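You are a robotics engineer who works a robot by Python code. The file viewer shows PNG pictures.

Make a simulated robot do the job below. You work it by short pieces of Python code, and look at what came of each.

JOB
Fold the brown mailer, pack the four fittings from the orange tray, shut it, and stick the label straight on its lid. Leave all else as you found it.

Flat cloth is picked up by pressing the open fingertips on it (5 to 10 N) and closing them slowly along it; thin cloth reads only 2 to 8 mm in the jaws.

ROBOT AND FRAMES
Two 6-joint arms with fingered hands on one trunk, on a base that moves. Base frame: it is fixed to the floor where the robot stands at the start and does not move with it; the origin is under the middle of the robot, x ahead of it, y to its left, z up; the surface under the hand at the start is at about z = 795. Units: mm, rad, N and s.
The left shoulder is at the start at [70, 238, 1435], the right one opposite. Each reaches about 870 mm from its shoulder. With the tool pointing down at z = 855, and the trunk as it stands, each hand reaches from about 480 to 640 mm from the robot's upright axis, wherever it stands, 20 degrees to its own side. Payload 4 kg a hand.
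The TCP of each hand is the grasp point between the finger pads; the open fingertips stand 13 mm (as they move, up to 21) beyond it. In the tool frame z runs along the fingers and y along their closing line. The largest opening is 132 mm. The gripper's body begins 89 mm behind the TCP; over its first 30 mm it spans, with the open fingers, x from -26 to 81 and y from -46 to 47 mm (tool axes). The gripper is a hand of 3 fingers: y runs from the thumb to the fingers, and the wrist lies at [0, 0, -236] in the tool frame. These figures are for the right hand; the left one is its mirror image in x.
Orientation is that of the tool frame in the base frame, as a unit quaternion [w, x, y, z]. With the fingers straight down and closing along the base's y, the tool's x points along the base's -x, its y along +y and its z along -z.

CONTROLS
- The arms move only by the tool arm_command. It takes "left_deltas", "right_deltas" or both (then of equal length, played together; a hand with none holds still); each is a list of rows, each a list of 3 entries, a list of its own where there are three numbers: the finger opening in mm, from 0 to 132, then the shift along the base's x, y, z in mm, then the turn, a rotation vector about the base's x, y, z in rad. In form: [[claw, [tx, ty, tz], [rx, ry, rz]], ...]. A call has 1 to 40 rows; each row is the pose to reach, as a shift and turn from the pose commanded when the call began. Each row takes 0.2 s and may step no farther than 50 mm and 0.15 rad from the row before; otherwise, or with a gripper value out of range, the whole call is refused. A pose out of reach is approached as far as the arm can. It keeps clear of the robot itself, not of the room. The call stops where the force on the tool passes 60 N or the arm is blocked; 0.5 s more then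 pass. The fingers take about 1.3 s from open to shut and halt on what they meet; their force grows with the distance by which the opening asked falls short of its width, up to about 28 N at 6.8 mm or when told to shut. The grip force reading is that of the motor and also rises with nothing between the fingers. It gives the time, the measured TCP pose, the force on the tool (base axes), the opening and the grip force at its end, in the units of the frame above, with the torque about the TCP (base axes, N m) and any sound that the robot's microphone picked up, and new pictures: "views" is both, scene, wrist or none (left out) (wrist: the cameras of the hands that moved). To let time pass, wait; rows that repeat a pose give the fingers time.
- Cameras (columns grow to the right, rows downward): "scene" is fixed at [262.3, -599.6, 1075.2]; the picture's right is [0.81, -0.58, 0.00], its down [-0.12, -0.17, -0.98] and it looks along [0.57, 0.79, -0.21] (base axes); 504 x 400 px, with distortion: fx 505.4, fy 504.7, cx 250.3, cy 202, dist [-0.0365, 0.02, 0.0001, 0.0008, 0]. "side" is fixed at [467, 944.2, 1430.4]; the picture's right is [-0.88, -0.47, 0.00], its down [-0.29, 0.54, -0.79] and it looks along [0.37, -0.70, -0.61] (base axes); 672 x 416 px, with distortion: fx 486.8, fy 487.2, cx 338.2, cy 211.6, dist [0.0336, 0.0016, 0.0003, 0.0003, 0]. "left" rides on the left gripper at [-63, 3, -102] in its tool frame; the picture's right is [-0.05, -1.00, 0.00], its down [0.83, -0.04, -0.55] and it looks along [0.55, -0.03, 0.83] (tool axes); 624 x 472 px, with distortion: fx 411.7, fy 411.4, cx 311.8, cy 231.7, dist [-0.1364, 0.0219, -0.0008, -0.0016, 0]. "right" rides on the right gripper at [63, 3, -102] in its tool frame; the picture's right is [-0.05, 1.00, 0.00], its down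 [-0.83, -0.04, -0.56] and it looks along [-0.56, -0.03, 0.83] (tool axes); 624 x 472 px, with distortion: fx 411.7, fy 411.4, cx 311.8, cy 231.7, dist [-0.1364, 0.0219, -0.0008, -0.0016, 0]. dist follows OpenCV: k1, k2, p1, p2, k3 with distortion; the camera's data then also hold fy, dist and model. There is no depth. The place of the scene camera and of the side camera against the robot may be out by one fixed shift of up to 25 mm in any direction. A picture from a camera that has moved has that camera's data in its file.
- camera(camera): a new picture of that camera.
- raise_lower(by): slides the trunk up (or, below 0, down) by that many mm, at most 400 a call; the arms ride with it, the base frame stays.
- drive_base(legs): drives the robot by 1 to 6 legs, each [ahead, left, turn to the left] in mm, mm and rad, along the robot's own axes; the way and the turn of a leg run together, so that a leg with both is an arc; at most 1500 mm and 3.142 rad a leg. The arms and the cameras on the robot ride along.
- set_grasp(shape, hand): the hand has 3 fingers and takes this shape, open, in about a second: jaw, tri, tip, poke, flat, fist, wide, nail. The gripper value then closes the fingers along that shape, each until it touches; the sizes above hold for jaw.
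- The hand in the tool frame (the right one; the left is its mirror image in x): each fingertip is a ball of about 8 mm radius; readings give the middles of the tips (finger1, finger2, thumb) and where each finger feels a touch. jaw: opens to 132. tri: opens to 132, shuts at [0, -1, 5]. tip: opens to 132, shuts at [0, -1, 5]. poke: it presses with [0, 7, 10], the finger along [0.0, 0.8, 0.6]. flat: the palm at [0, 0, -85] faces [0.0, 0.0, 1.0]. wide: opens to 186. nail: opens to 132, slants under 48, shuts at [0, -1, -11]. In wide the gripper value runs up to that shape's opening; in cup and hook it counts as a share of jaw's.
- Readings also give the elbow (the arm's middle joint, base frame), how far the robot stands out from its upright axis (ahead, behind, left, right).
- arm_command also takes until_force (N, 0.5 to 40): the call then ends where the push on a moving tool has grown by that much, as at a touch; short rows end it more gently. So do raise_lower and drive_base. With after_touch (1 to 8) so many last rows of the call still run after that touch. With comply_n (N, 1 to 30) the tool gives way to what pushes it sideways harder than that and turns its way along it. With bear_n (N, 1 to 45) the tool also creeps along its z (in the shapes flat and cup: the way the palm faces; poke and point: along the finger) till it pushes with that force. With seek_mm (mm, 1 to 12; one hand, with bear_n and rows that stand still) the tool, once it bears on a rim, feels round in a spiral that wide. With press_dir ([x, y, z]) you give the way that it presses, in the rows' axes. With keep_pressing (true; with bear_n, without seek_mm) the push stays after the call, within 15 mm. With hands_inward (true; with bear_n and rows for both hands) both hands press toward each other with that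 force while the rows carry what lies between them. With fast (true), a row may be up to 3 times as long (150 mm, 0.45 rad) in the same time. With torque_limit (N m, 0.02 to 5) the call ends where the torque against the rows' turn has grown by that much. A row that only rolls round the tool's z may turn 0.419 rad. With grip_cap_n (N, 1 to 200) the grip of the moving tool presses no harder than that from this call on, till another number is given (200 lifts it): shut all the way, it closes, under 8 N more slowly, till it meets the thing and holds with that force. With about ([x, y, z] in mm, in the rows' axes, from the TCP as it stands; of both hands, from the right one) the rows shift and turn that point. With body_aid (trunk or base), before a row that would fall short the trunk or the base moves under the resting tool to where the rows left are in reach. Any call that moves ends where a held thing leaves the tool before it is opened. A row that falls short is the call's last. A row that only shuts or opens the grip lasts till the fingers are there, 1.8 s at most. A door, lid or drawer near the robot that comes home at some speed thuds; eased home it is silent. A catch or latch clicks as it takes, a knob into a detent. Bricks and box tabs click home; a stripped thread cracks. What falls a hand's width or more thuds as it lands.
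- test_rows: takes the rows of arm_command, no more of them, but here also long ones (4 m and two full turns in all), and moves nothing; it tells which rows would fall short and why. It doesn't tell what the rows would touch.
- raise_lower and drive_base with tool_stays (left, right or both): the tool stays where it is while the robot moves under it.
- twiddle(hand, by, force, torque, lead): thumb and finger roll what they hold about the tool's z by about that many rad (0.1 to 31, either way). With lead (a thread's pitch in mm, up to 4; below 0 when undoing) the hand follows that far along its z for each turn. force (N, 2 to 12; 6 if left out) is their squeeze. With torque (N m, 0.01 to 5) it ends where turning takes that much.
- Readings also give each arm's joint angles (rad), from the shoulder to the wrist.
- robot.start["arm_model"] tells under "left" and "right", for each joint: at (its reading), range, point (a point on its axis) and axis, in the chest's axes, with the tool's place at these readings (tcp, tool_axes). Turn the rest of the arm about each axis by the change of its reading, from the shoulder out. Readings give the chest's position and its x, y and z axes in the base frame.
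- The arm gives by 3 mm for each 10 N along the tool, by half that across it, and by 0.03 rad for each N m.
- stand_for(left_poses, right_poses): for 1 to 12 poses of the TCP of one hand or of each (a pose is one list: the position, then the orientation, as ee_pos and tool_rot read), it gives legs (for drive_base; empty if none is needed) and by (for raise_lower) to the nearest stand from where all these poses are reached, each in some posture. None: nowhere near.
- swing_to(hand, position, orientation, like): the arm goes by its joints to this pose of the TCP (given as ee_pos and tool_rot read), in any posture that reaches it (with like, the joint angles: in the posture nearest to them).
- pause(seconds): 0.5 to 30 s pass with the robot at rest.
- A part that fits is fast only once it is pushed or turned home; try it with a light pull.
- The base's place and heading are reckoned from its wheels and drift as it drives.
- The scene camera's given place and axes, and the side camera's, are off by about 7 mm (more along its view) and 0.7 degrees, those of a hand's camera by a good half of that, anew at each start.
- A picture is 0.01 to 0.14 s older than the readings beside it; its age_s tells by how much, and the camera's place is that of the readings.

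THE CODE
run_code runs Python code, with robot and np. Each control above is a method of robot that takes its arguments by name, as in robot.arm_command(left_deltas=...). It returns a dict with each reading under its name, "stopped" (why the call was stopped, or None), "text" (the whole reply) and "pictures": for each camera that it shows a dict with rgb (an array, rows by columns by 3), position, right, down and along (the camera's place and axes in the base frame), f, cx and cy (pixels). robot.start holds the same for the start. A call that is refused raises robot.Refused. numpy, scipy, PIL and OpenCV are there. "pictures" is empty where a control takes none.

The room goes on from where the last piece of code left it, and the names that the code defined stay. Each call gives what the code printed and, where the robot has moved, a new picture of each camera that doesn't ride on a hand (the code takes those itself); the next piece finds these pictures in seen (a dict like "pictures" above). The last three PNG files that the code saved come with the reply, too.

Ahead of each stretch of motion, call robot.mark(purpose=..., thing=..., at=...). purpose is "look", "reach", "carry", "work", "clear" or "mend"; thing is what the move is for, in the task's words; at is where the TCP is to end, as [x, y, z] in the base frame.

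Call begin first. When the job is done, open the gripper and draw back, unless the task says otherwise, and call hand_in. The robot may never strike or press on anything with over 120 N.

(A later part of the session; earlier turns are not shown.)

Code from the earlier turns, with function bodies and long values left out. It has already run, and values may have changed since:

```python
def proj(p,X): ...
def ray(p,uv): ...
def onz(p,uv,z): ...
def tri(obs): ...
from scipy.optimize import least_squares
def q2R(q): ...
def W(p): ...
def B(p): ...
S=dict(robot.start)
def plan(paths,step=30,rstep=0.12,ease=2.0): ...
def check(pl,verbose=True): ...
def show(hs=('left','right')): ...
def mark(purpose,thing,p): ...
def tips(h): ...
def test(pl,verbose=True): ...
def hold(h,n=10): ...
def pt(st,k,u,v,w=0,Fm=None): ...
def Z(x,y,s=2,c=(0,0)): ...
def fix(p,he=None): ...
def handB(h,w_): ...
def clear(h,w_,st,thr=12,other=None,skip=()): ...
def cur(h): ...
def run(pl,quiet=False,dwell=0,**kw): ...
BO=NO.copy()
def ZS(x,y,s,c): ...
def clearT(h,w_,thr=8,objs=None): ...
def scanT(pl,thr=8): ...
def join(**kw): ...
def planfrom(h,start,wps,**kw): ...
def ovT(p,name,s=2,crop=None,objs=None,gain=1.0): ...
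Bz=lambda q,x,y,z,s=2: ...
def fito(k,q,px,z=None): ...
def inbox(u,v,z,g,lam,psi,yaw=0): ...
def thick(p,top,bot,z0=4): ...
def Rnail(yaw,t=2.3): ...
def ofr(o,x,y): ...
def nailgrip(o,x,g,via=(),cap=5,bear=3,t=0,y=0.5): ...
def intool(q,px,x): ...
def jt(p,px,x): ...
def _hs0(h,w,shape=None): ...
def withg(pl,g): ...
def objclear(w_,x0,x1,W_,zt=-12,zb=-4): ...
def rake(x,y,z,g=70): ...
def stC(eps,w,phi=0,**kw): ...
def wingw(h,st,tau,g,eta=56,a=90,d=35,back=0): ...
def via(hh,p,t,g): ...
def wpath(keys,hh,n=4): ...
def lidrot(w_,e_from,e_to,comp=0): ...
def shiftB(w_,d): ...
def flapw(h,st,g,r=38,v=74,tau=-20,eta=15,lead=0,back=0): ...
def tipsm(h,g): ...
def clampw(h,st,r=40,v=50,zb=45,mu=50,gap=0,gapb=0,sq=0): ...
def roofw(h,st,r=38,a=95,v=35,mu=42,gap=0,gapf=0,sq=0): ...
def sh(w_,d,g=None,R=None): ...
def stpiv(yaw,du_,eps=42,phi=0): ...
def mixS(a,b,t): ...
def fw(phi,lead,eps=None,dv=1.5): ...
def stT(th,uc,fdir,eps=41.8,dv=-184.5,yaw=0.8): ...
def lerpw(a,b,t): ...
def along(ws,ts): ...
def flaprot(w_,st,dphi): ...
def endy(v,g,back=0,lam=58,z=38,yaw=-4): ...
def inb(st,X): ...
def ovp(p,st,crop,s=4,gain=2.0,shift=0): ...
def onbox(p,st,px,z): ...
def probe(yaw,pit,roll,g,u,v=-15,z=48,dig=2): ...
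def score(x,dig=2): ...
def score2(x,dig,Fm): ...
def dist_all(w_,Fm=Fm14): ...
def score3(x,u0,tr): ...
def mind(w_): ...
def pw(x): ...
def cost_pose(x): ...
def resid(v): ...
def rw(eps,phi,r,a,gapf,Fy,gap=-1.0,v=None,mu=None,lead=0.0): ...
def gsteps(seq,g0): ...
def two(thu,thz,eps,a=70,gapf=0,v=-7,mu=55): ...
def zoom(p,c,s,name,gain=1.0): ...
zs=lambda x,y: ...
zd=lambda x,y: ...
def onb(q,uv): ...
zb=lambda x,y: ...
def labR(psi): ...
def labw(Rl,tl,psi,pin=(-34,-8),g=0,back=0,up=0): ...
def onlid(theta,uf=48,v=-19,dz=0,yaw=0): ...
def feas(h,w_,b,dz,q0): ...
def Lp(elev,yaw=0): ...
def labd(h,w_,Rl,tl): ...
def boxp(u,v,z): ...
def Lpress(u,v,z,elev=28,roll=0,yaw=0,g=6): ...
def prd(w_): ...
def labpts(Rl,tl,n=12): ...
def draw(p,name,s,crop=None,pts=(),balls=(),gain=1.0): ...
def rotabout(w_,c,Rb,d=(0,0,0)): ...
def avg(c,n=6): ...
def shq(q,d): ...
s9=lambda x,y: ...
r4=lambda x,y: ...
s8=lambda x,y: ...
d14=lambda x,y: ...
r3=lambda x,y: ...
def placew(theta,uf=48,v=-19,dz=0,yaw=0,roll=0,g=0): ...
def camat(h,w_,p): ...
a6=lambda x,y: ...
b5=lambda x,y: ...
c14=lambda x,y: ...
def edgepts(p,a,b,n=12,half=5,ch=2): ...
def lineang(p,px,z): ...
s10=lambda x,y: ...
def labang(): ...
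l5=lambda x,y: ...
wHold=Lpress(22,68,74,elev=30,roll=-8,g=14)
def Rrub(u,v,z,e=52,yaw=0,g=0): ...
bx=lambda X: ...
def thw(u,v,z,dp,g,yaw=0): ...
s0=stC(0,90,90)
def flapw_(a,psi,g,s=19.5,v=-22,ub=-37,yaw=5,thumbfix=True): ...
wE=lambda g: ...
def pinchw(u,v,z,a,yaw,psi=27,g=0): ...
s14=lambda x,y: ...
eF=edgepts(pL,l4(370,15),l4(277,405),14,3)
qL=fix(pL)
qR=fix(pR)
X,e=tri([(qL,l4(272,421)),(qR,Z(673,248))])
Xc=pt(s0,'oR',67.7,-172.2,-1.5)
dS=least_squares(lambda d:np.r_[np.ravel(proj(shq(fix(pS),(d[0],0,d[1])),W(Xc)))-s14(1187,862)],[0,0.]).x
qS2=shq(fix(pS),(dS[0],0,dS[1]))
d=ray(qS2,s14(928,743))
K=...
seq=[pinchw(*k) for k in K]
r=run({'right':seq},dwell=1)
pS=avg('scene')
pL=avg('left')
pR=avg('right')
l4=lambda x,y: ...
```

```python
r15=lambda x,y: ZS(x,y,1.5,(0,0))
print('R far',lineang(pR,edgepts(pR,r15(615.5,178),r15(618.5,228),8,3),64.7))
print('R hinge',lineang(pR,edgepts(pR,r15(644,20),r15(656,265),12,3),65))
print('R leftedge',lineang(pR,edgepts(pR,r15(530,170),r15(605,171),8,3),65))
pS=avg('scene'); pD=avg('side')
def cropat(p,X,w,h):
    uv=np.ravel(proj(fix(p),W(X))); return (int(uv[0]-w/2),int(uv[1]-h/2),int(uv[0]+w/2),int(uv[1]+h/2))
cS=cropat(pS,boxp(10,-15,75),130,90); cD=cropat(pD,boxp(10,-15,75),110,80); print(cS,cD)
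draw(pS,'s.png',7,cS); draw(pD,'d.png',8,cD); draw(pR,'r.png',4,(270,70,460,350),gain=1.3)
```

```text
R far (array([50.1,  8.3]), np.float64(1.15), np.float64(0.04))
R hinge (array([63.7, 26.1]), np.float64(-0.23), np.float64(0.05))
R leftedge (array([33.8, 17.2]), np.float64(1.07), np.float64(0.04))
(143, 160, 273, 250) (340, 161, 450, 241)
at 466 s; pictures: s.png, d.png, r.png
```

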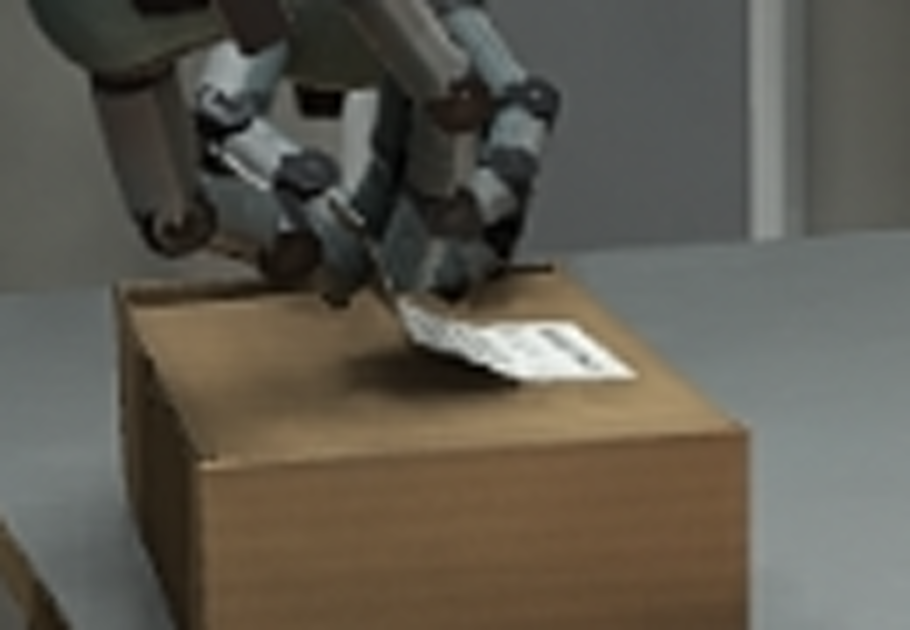

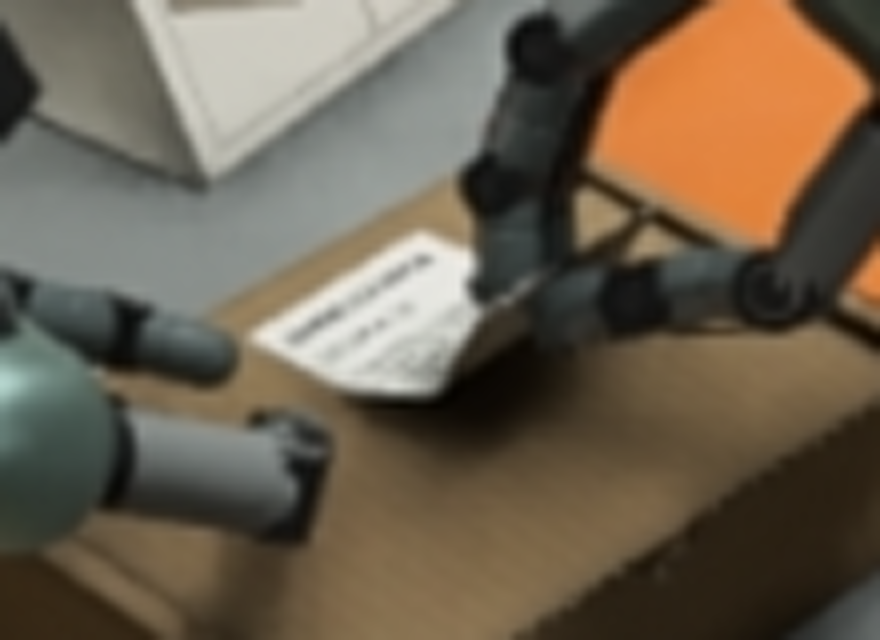

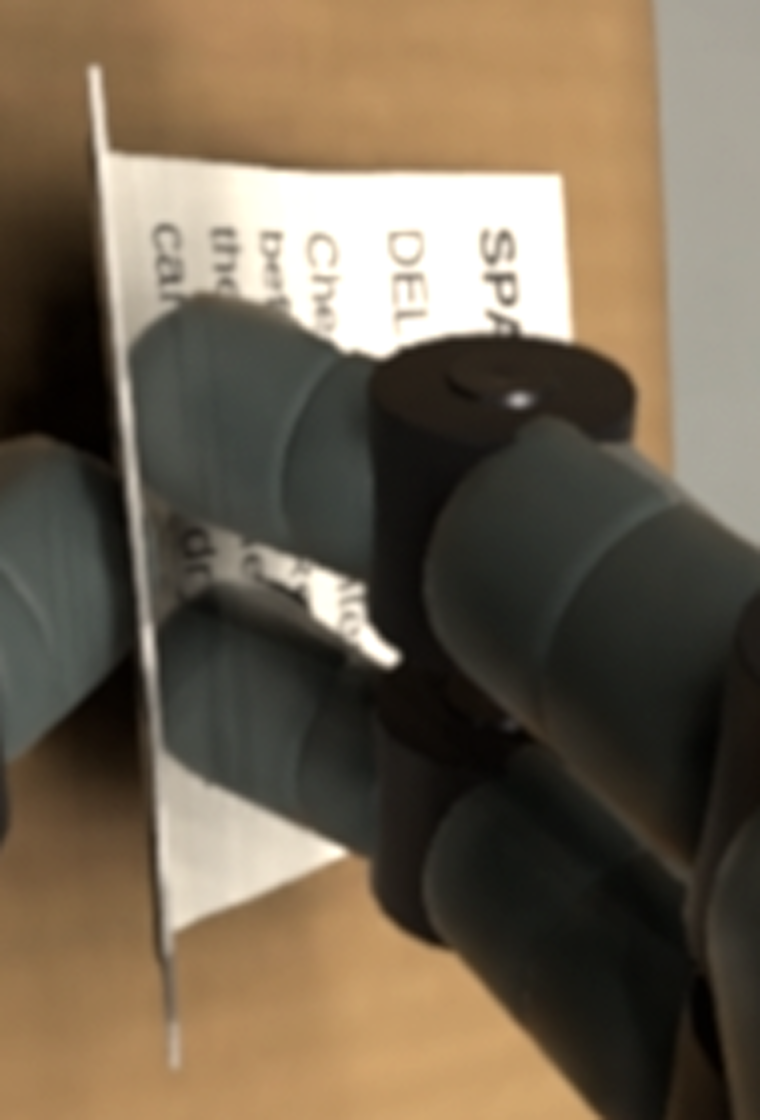

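```python
w1=pinchw(-21,-16,94,63,-2.9)
pl=plan({'right':[w1]},step=2.5,rstep=0.02,ease=1.0)
print(len(pl['right']), test(pl))
print(clear('right',w1,s0,other=cur('left')))
mark('carry','label',w1[0])
r=run(pl)
pL=avg('left'); pR=avg('right')
draw(pL,'l.png',4,(150,0,330,170)); draw(pL,'l0.png',1.5); draw(pR,'r0.png',1.5)
print({k:v for k,v in S.items() if 'joint' in k or 'right' in k})
```

```text
4 True
{}
stopped: None {'left_still pressing with': 9, 'left_touch': [None, [15.9, 14.1, 15.3], None], 'right_touch': [[11.5, 0.1, 7.1], [-12.8, 3.5, 5.2], [1.0, 0.5, 3.2]]}
t 467.0
right B [  45.8 -195.5   98.6] cmd [  45.2 -194.    97.4] z [ 0.45  0.41 -0.79] F [ 2.5 -0.6 -1.1] w 0.0 gf 1.4
{'left_joint angles': [0.459, -0.047, 0.0, 1.286, 0.981, -1.499, 0.374], 'right_ee_pos': [697.0, 211.9, 893.8], 'right_tool_rot': [0.063, 0.753, 0.574, 0.315], 'right_contact_force': [2.2, -1.3, -1.1], 'right_moment': [0.01, -0.05, 0.01], 'right_grip_width': 0.0, 'right_grasp_force': 1.4, 'right_shape': 'wide', 'right_fingertips': [[12.5, 7.1, 5.8], [-12.1, 8.8, 6.0], [-0.2, -6.5, 5.1]], 'right_joint angles': [0.321, -0.161, 0.0, 1.745, 0.36, -1.649, -0.106], 'right_elbow': [312.2, 290.8, 958.6], "left joints allow a turn about the tool's z of": [3.316, -2.618], "right joints allow a turn about the tool's z of": [2.967, -2.793], 'right hand out of reach, approached as far as the arm can': "row 6 (row 6: the arm would meet the robot's body; short by 9.0 mm and 0.017 rad)", 'right_mean force': [-0.52, -0.18, 0.47], 'right_touch': [[11.5, 0.1, 7.1], [-12.8, 3.5, 5.2], [1.0, 0.5, 3.2]], 'right_still pressing with': 16, 'stopped in row 5 (right hand)': "the force on the tool changed by as much as was asked; the commanded pose now lies on the row's line, as far along as the tool got", 'stopped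 in row 8 (right hand)': 'the held thing left the tool; the commanded pose is now the measured one', 'stopped in row 4 (right hand)': "the force on the tool changed by as much as was asked; the commanded pose now lies on the row's line, as far along as the tool got", 'stopped in row 6 (right hand)': "the force on the tool changed by as much as was asked; the commanded pose now lies on the row's line, as far along as the tool got", 'stopped in row 3 (right hand)': "the force on the tool changed by as much as was asked; the commanded pose now lies on the row's line, as far along as the tool got"}
at 467 s; pictures: scene, side, l.png, l0.png, r0.png
```

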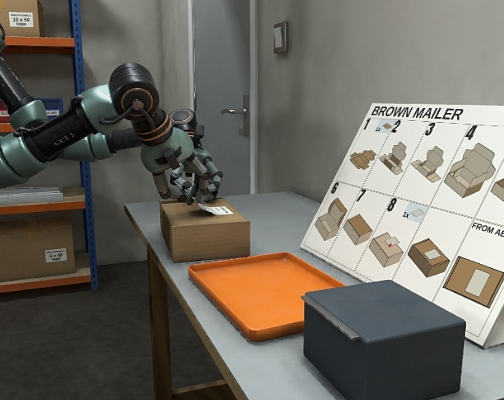

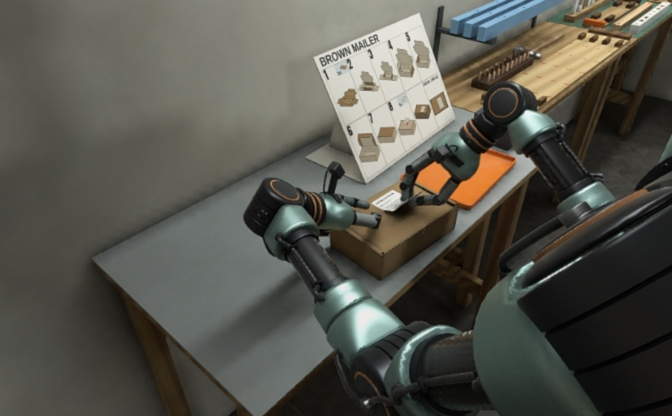

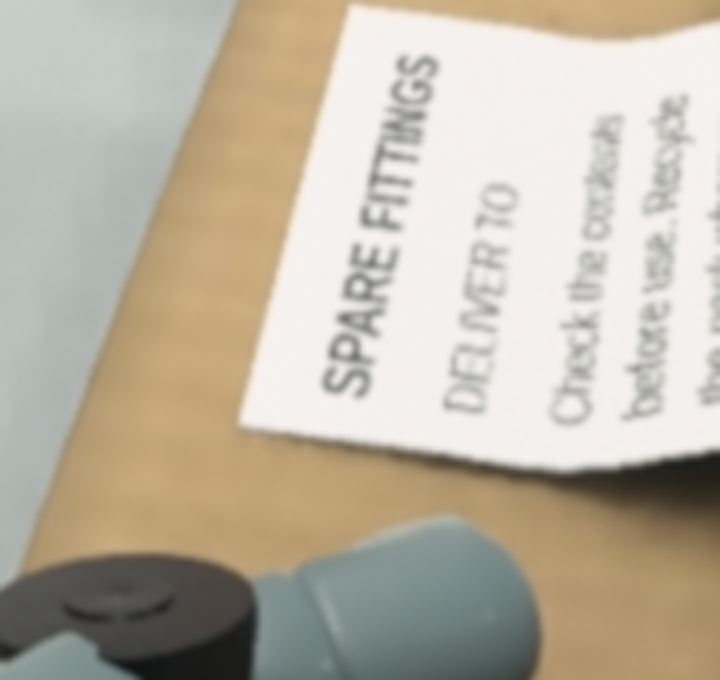

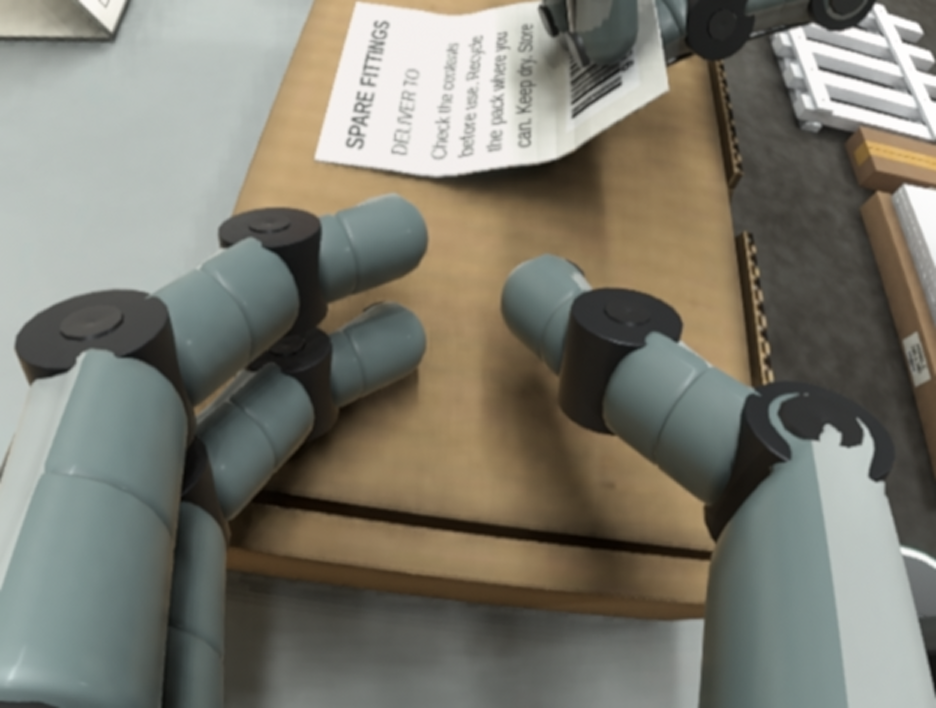

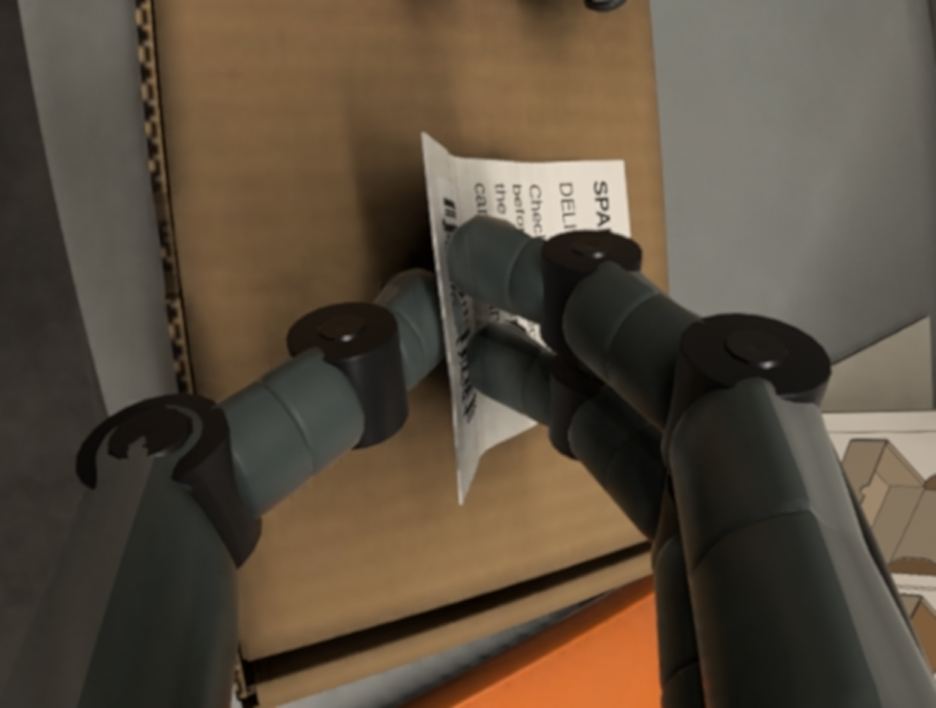

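```python
print('L far',lineang(pL,edgepts(pL,l4(345,22),l4(244,408),16,3),64.7))
print('L hinge',lineang(pL,edgepts(pL,l4(230,10),l4(25,555),14,3),65))
print('L left edge',lineang(pL,edgepts(pL,l4(255,429),l4(520,464),12,3),65.5))
print('L right edge',lineang(pL,edgepts(pL,l4(365,8),l4(580,38),12,2.5),65.5))
print('R far',lineang(pR,edgepts(pR,r15(624.3,167),r15(629,230),8,3),64.7))
print('R hinge',lineang(pR,edgepts(pR,r15(651,20),r15(668,275),12,3),65))
print('R leftedge',lineang(pR,edgepts(pR,r15(545,163),r15(615,160),8,3),65))
pS=avg('scene'); pD=avg('side')
draw(pS,'s.png',7,cS); draw(pD,'d.png',8,cD)
# sheet detail
draw(pS,'sheet.png',6,(400,200,504,330))
```

```text
L far (array([ 53.9, -13.5]), np.float64(2.12), np.float64(0.03))
L hinge (array([67.6, -0.6]), np.float64(-0.01), np.float64(0.06))
L left edge (array([38.3, 17.7]), np.float64(1.79), np.float64(0.08))
L right edge (array([ 40.8, -49.4]), np.float64(0.93), np.float64(0.29))
R far (array([49.3,  6.8]), np.float64(1.98), np.float64(0.03))
R hinge (array([63.1, 21.3]), np.float64(-0.26), np.float64(0.08))
R leftedge (array([33.8, 17.2]), np.float64(1.82), np.float64(0.04))
at 467 s; pictures: s.png, d.png, sheet.png
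```

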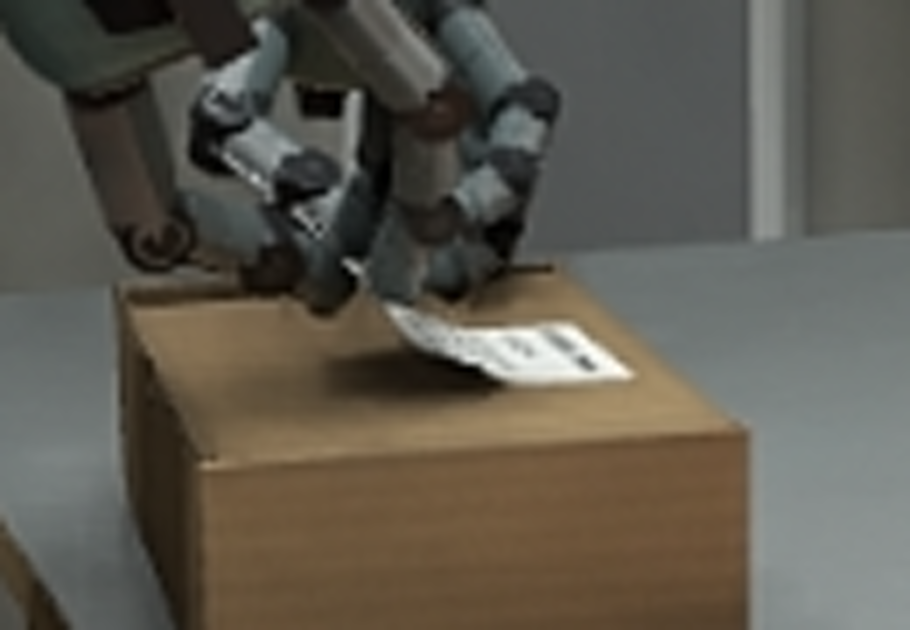

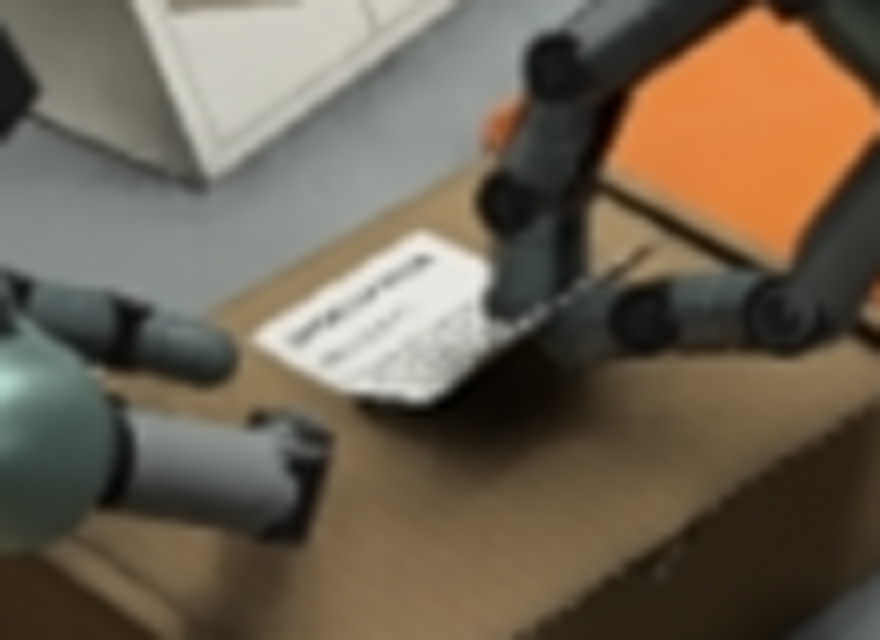

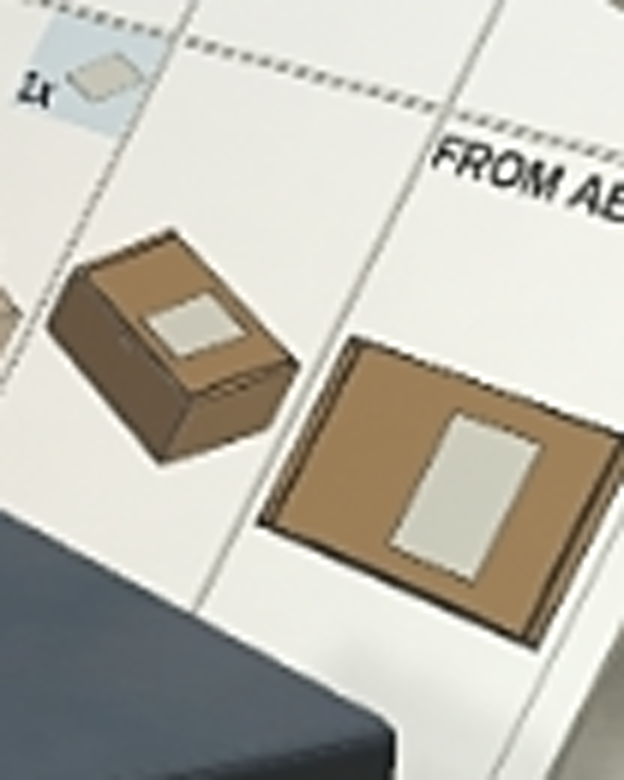

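```python
wa=pinchw(-18.3,-16,87.5,66,-1.0); wb=pinchw(-19.2,-16,80.5,66,-1.0)
pl=plan({'right':[wa,wb]},step=3.5,rstep=0.02,ease=1.0)
print(len(pl['right']), test(pl), clear('right',wb,s0,other=cur('left')))
mark('carry','label',wb[0])
r=run(pl)
pL=avg('left'); pR=avg('right')
draw(pL,'l.png',4,(150,0,450,170)); draw(pR,'r0.png',1.5); pS=avg('scene'); draw(pS,'s.png',7,cS)
print('L far',lineang(pL,edgepts(pL,l4(345,22),l4(244,408),16,3),64.7))
```

```text
7 True {'lid': (3, 'th_0tip')}
stopped: None {'left_still pressing with': 9, 'left_touch': [None, [16.1, 13.9, 14.1], None], 'right_touch': [[11.5, 0.1, 5.9], [-12.2, 2.3, 5.5], [0.2, -0.1, 4.6]]}
t 468.7
right B [  46.4 -193.6   82.8] cmd [  47.2 -194.1   84. ] z [ 0.39  0.43 -0.81] F [-0.5 -2.1  1. ] w 0.0 gf 1.2
L far (array([ 53.6, -15.5]), np.float64(1.88), np.float64(0.02))
at 469 s; pictures: scene, side, l.png, r0.png, s.png
```

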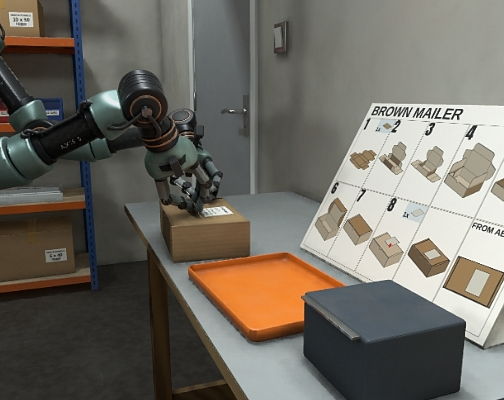

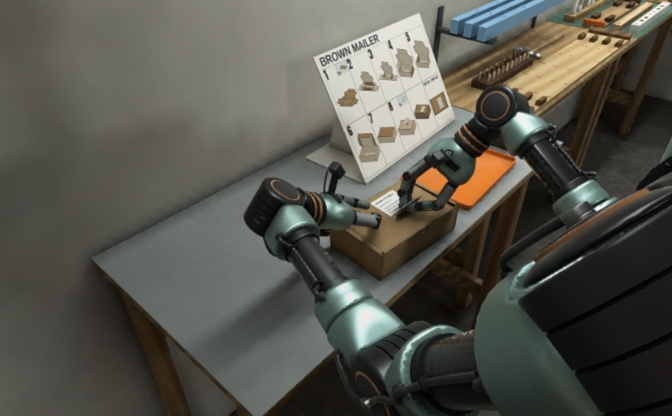

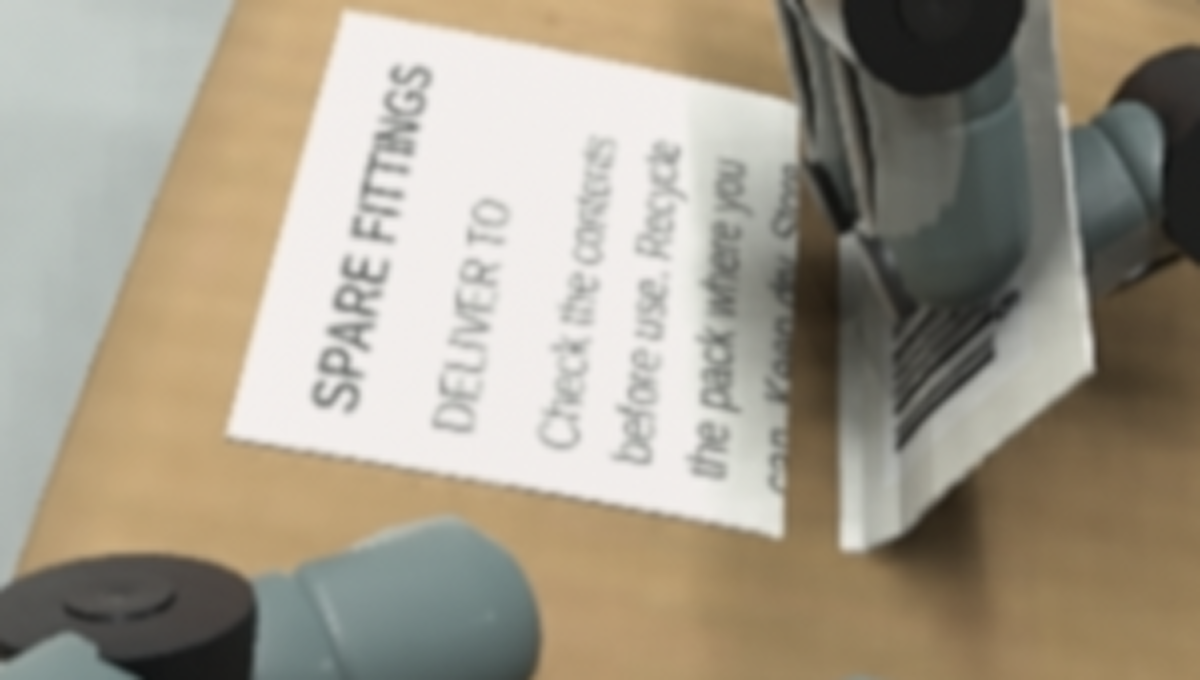

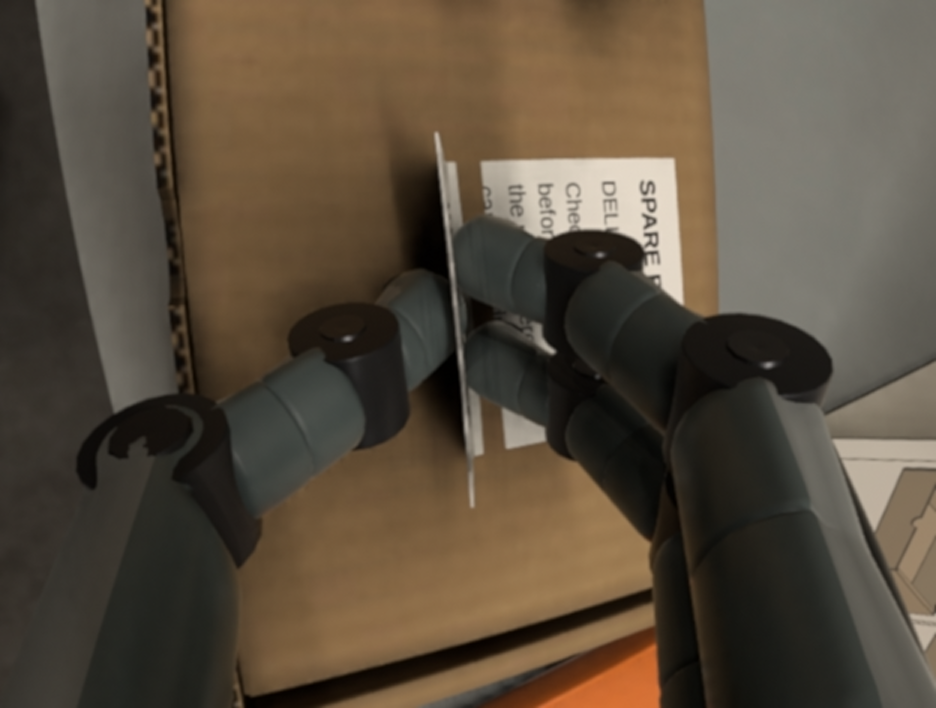

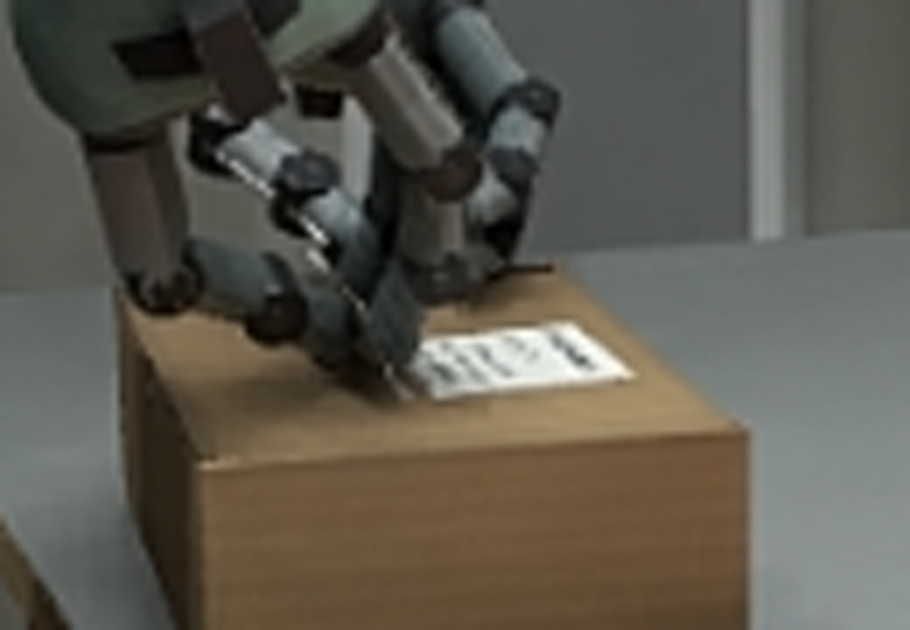

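```python
print('hinge',lineang(pL,edgepts(pL,l4(230,10),l4(25,555),14,3),65))
print('left edge',lineang(pL,edgepts(pL,l4(245,440),l4(740,530),16,3),64.3))
print('right edge',lineang(pL,edgepts(pL,l4(365,13),l4(670,74),16,2.5),64.3))
for nm,px in dict(FL=l4(226,437),FR=l4(343,9)).items():
    print(nm,bx(B(onz(fix(pL),px,BO[2]+64.7))).round(1))
def nearpanel():
    return np.array([boxp(-11.8-s*np.cos(np.radians(66)),v,63.5+s*np.sin(np.radians(66))) for s in np.linspace(0,33,8) for v in np.linspace(-51,16,18)])
NP=nearpanel()
def dlabel(h,w):
    X,r,nm=handB(h,w); D=np.linalg.norm(X[:,None]-NP[None],axis=-1).min(1)-r; i=D.argmin(); return round(D[i]),nm[i]
for (u,v) in [(30,0),(30,-8),(33,-8),(33,-15),(28,-15)]:
    for e,ro,g in [(28,-14,6),(28,-18,4),(30,-14,0)]:
        w=Lpress(u,v,72.3,e,ro,0,g)
        print(u,v,e,ro,g,clear('left',w,s0,thr=10,other=cur('right')),dlabel('left',w))
print(bx(wHold[0]), wHold[1].round(2))
```

```text
hinge (array([67.1, -2.6]), np.float64(-0.06), np.float64(0.03))
left edge (array([27. , 16.9]), np.float64(-0.32), np.float64(0.05))
right edge (array([ 34.2, -50.5]), np.float64(-1.27), np.float64(0.04))
FL [52.5 17.3 64.7]
FR [ 54.8 -50.4  64.7]
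30 0 28 -14 6 {'lid': (-1, 'f2_0tip'), 'other': (5, 'th_0', 'f1_0')} (14, 'th_1')
30 0 28 -18 4 {'lid': (-1, 'f2_0tip'), 'other': (7, 'th_0', 'f1_0')} (17, 'th_1')
30 0 30 -14 0 {'lid': (-1, 'f2_0tip'), 'other': (9, 'th_0', 'f1_0')} (17, 'th_1')
30 -8 28 -14 6 {'lid': (-1, 'f2_0tip'), 'other': (0, 'th_1', 'f1_0')} (13, 'th_1')
30 -8 28 -18 4 {'lid': (-1, 'f2_0tip'), 'other': (2, 'th_1', 'f1_0')} (16, 'th_1')
30 -8 30 -14 0 {'lid': (-1, 'f2_0tip'), 'other': (4, 'th_1', 'f1_0')} (16, 'th_1')
33 -8 28 -14 6 {'lid': (-1, 'f2_0tip'), 'other': (2, 'th_1', 'f1_0')} (15, 'th_1')
33 -8 28 -18 4 {'Bk': (10, 'f2_1'), 'lid': (-1, 'f2_0tip'), 'other': (4, 'th_1', 'f1_0')} (18, 'th_1')
33 -8 30 -14 0 {'lid': (-1, 'f2_0tip'), 'other': (6, 'th_1', 'f1_0')} (17, 'th_2')
33 -15 28 -14 6 {'lid': (-1, 'f2_0tip'), 'other': (-2, 'th_1', 'f1_0')} (14, 'th_2')
33 -15 28 -18 4 {'Bk': (10, 'f2_1'), 'lid': (-1, 'f2_0tip'), 'other': (-1, 'th_1', 'f1_0')} (17, 'th_2')
33 -15 30 -14 0 {'lid': (-1, 'f2_0tip'), 'other': (1, 'th_1', 'f1_0')} (16, 'th_2')
28 -15 28 -14 6 {'lid': (-1, 'f2_0tip'), 'other': (-6, 'th_1', 'f1_0')} (11, 'th_1')
28 -15 28 -18 4 {'lid': (-1, 'f2_0tip'), 'other': (-4, 'th_1', 'f1_0')} (15, 'th_1')
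28 -15 30 -14 0 {'lid': (-1, 'f2_0tip'), 'other': (-2, 'th_1', 'f1_0')} (14, 'th_2')
[662.7 490.  883.7] [[ 0.03  0.96 -0.29]
 [ 0.51 -0.26 -0.82]
 [-0.86 -0.12 -0.5 ]]
at 469 s; pictures: none, as the robot has not moved
```

```python
wPin=Lpress(33,-2,73.5,30,-15,0,2)
path=[Lpress(24,60,84,30,-14,0,9),Lpress(32,8,85,30,-15,0,2),wPin]
pl=plan({'left':path},step=22,rstep=0.08,ease=1.5)
print(len(pl['left']),test(pl))
for w in pl['left']: print(bx(w[0]).round(0),clear('left',w,s0,thr=6,other=cur('right')),dlabel('left',w))
```

```text
6 True
[665. 489. 885.] {'lid': (2, 'f2_0tip')} (39, 'th_0tip')
[666. 481. 894.] {} (36, 'th_0tip')
[666. 464. 894.] {} (29, 'th_0tip')
[664. 440. 895.] {'other': (16, 'th_0tip', 'f1_0')} (29, 'th_1')
[662. 422. 890.] {'other': (10, 'th_0', 'f1_0')} (25, 'th_1')
[661. 418. 883.] {'lid': (0, 'f2_0tip'), 'other': (9, 'th_1', 'f1_0')} (19, 'th_1')
at 469 s; pictures: scene, side
```

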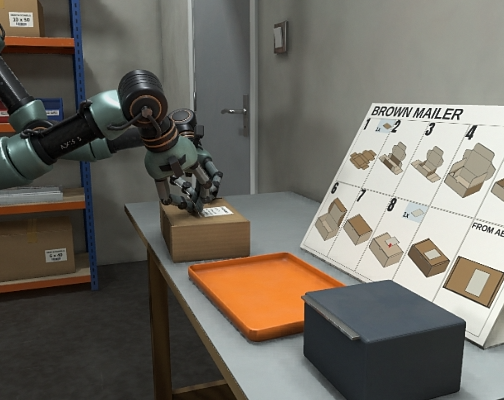

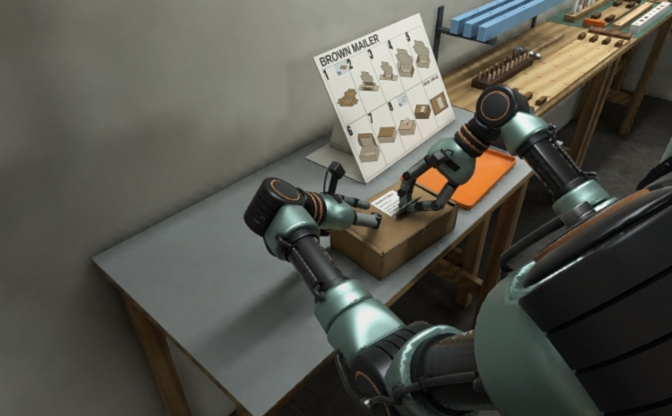

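```python
mark('reach','label',B(wPin[0]))
r=run(pl)
mark('work','label',B(wPin[0]))
r=hold('left',10)
print([bx(t).round(1) for t in tips('left')], show(['right']))
pL=avg('left'); pR=avg('right')
draw(pL,'l0.png',1.5); draw(pR,'r0.png',1.5); pS=avg('scene'); draw(pS,'s.png',7,cS)
```

```text
stopped: None {'right_touch': [[11.1, 0.9, 6.8], [-12.2, 1.1, 5.0], [-0.5, 0.0, 5.5]]}
t 470.4
left B [  93.7 -182.9   86.6] cmd [  95.7 -183.4   88. ] z [-0.05 -0.86 -0.5 ] F [ 0.6 -1.1  0. ] w 0.1 gf 12.0
{'left_mean force': [0.95, -0.08, 6.51], 'left_still pressing with': 10, 'left_touch': [None, [13.0, 5.3, 7.4], None], 'right_mean force': [-0.11, 0.37, 1.31], 'right_touch': [[11.4, 0.3, 5.7], [-12.6, 2.1, 5.4], [0.6, -0.1, 4.7]]} None
left B [  95.8 -183.5   84.8] cmd [  95.6 -184.3   82.9] z [-0.05 -0.87 -0.5 ] F [1.2 0.5 9.9] w 0.1 gf 11.9
right B [  48.6 -192.7   82.7] cmd [  48.9 -192.7   82.8] z [ 0.39  0.43 -0.81] F [-0.4  0.5  1.6] w 0.0 gf 1.5
[array([ 33.2, -14.3,  92.5]), array([25.5, -1.7, 72.5]), array([23.4, -7.3, 84.3])] None
at 471 s; pictures: scene, side, l0.png, r0.png, s.png
```

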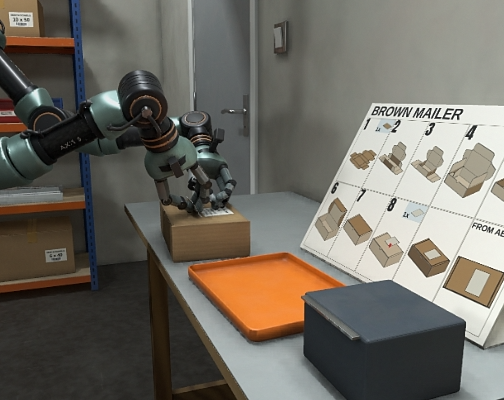

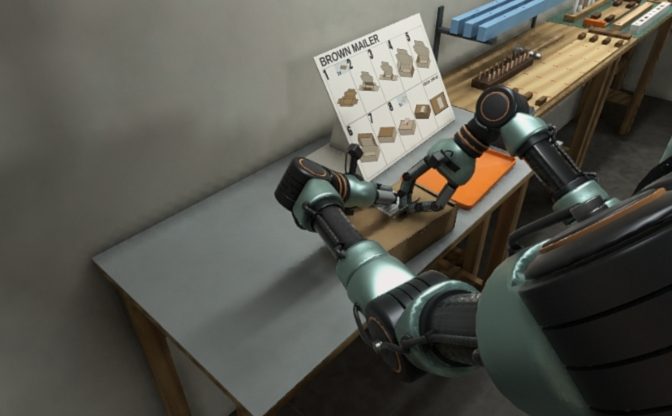

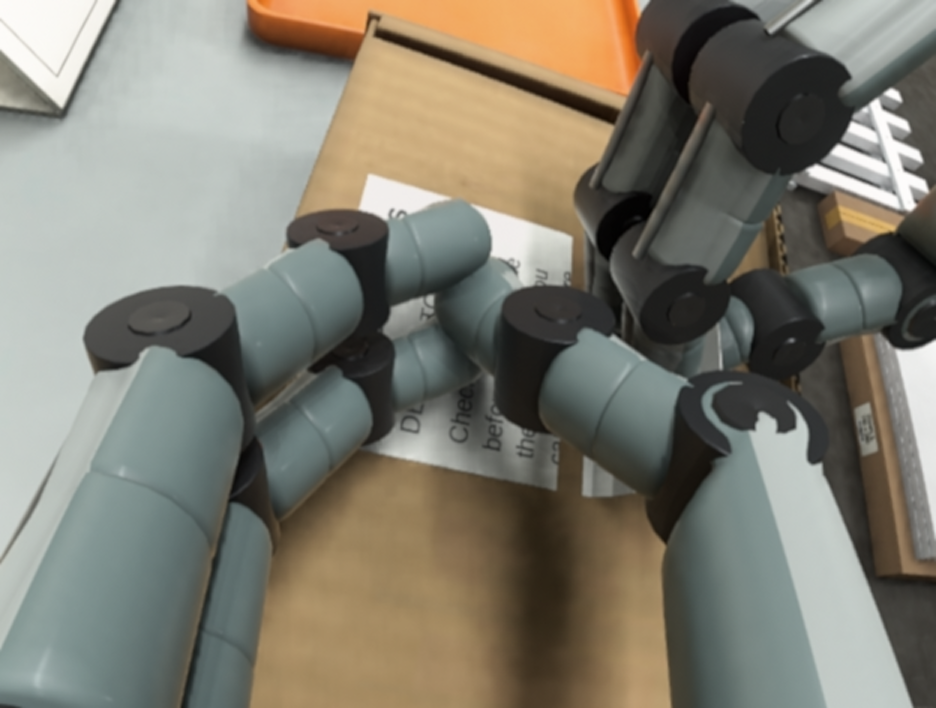

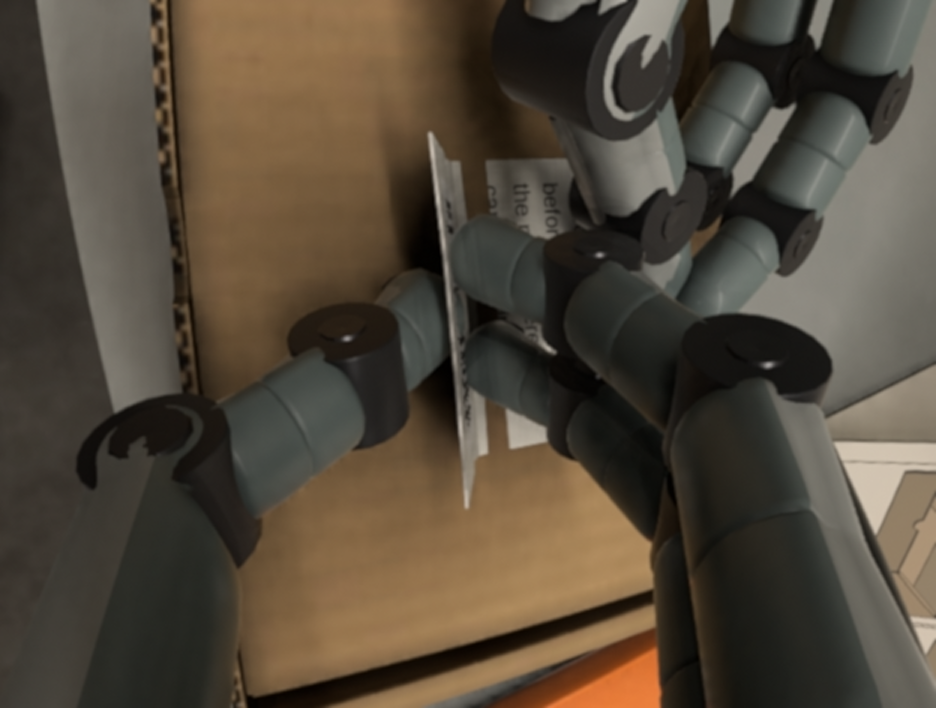

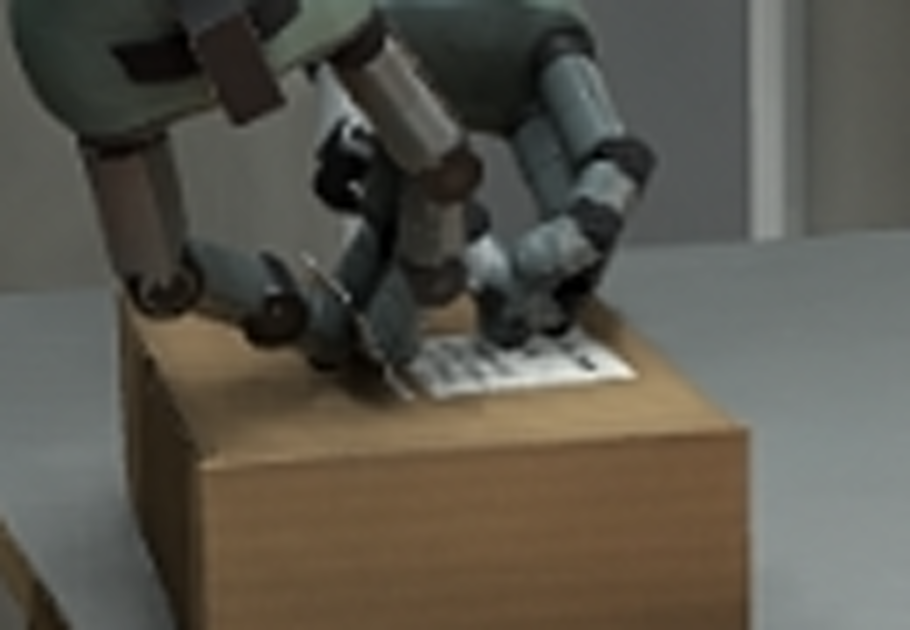

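```python
rel=[pinchw(-24,-16,82.8,66,0,g=9),pinchw(-38,-16,84.5,65,3,g=14),pinchw(-52,-16,87,64,6,g=14)]
pl=plan({'right':rel},step=5,rstep=0.03,ease=1.0)
print(len(pl['right']),test(pl))
for w in pl['right']: print(bx(B(w[0])).round(0),round(w[2],1),clear('right',w,s0,thr=7,other=cur('left')))
```

```text
9 True
[-21. -17.  84.] 2.7 {'lid': (3, 'th_0tip'), 'other': (8, 'f1_0', 'th_1')}
[-25. -18.  86.] 8.1 {'lid': (4, 'th_0tip'), 'other': (10, 'f1_0', 'th_1')}
[-29. -18.  87.] 10.3 {'lid': (4, 'th_0tip'), 'other': (13, 'f1_0', 'th_1')}
[-34. -18.  87.] 11.9 {'lid': (4, 'th_0tip'), 'other': (16, 'f1_0', 'th_1')}
[-38. -18.  88.] 13.5 {'lid': (4, 'th_0tip'), 'other': (18, 'f1_0', 'th_1')}
[-42. -18.  88.] 14.0 {'lid': (4, 'th_0tip'), 'other': (21, 'f1_0', 'th_1')}
[-47. -18.  89.] 14.0 {'lid': (5, 'th_0tip'), 'flap': (7, 'th_0tip')}
[-51. -18.  90.] 14.0 {'lid': (6, 'th_0tip')}
[-54. -18.  90.] 14.0 {'lid': (6, 'th_0tip')}
at 471 s; pictures: scene, side
```

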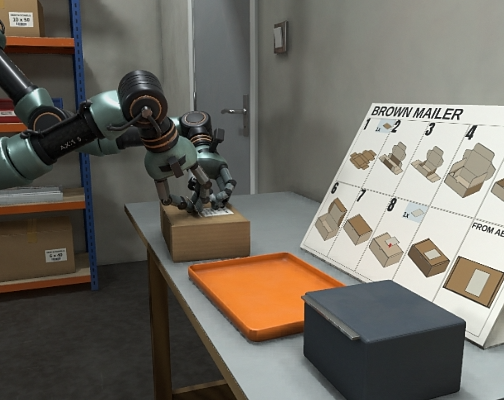

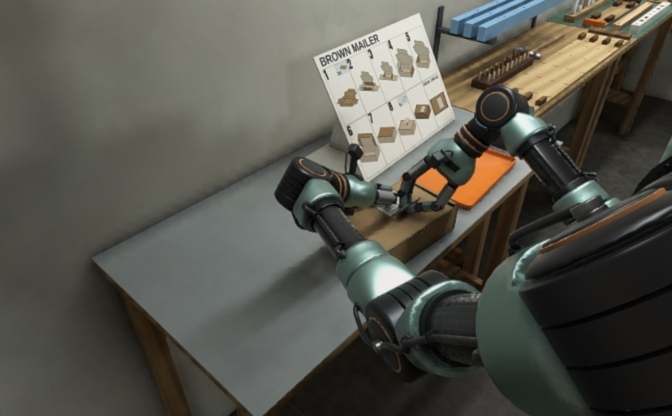

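```python
rows=pl['right']; gs=[6,10,12,13,14,14,14,14,14]
pl['right']=[(w[0],w[1],g) for w,g in zip(rows,gs)]
mark('clear','label',B(rel[-1][0]))
r=run(pl,until_force=5)
show(['left'])
pL=avg('left'); pR=avg('right')
draw(pL,'l0.png',1.5); draw(pR,'r0.png',1.5); pS=avg('scene'); draw(pS,'s.png',7,cS)
```

```text
stopped: stopped in row 3 (right hand): the force on the tool changed by as much as was asked; the commanded pose now lies on the row's line, as far along as the tool got {'left_still pressing with': 10, 'left_touch': [None, [11.5, 3.0, 6.3], None], 'right_touch': [None, None, [-4.0, -14.2, 10.5]], 'stopped in row 3 (right hand)': "the force on the tool changed by as much as was asked; the commanded pose now lies on the row's line, as far along as the tool got"}
t 472.5
right B [  45.9 -191.7   83.7] cmd [  14.6 -192.8   90.4] z [ 0.39  0.43 -0.81] F [ 4.7  1.8 -1.2] w 12.4 gf 0.0
left B [  95.9 -183.3   84.2] cmd [  96.  -184.1   82. ] z [-0.04 -0.87 -0.5 ] F [-1.3  0.1 11.5] w 0.1 gf 12.1
at 472 s; pictures: scene, side, l0.png, r0.png, s.png
```

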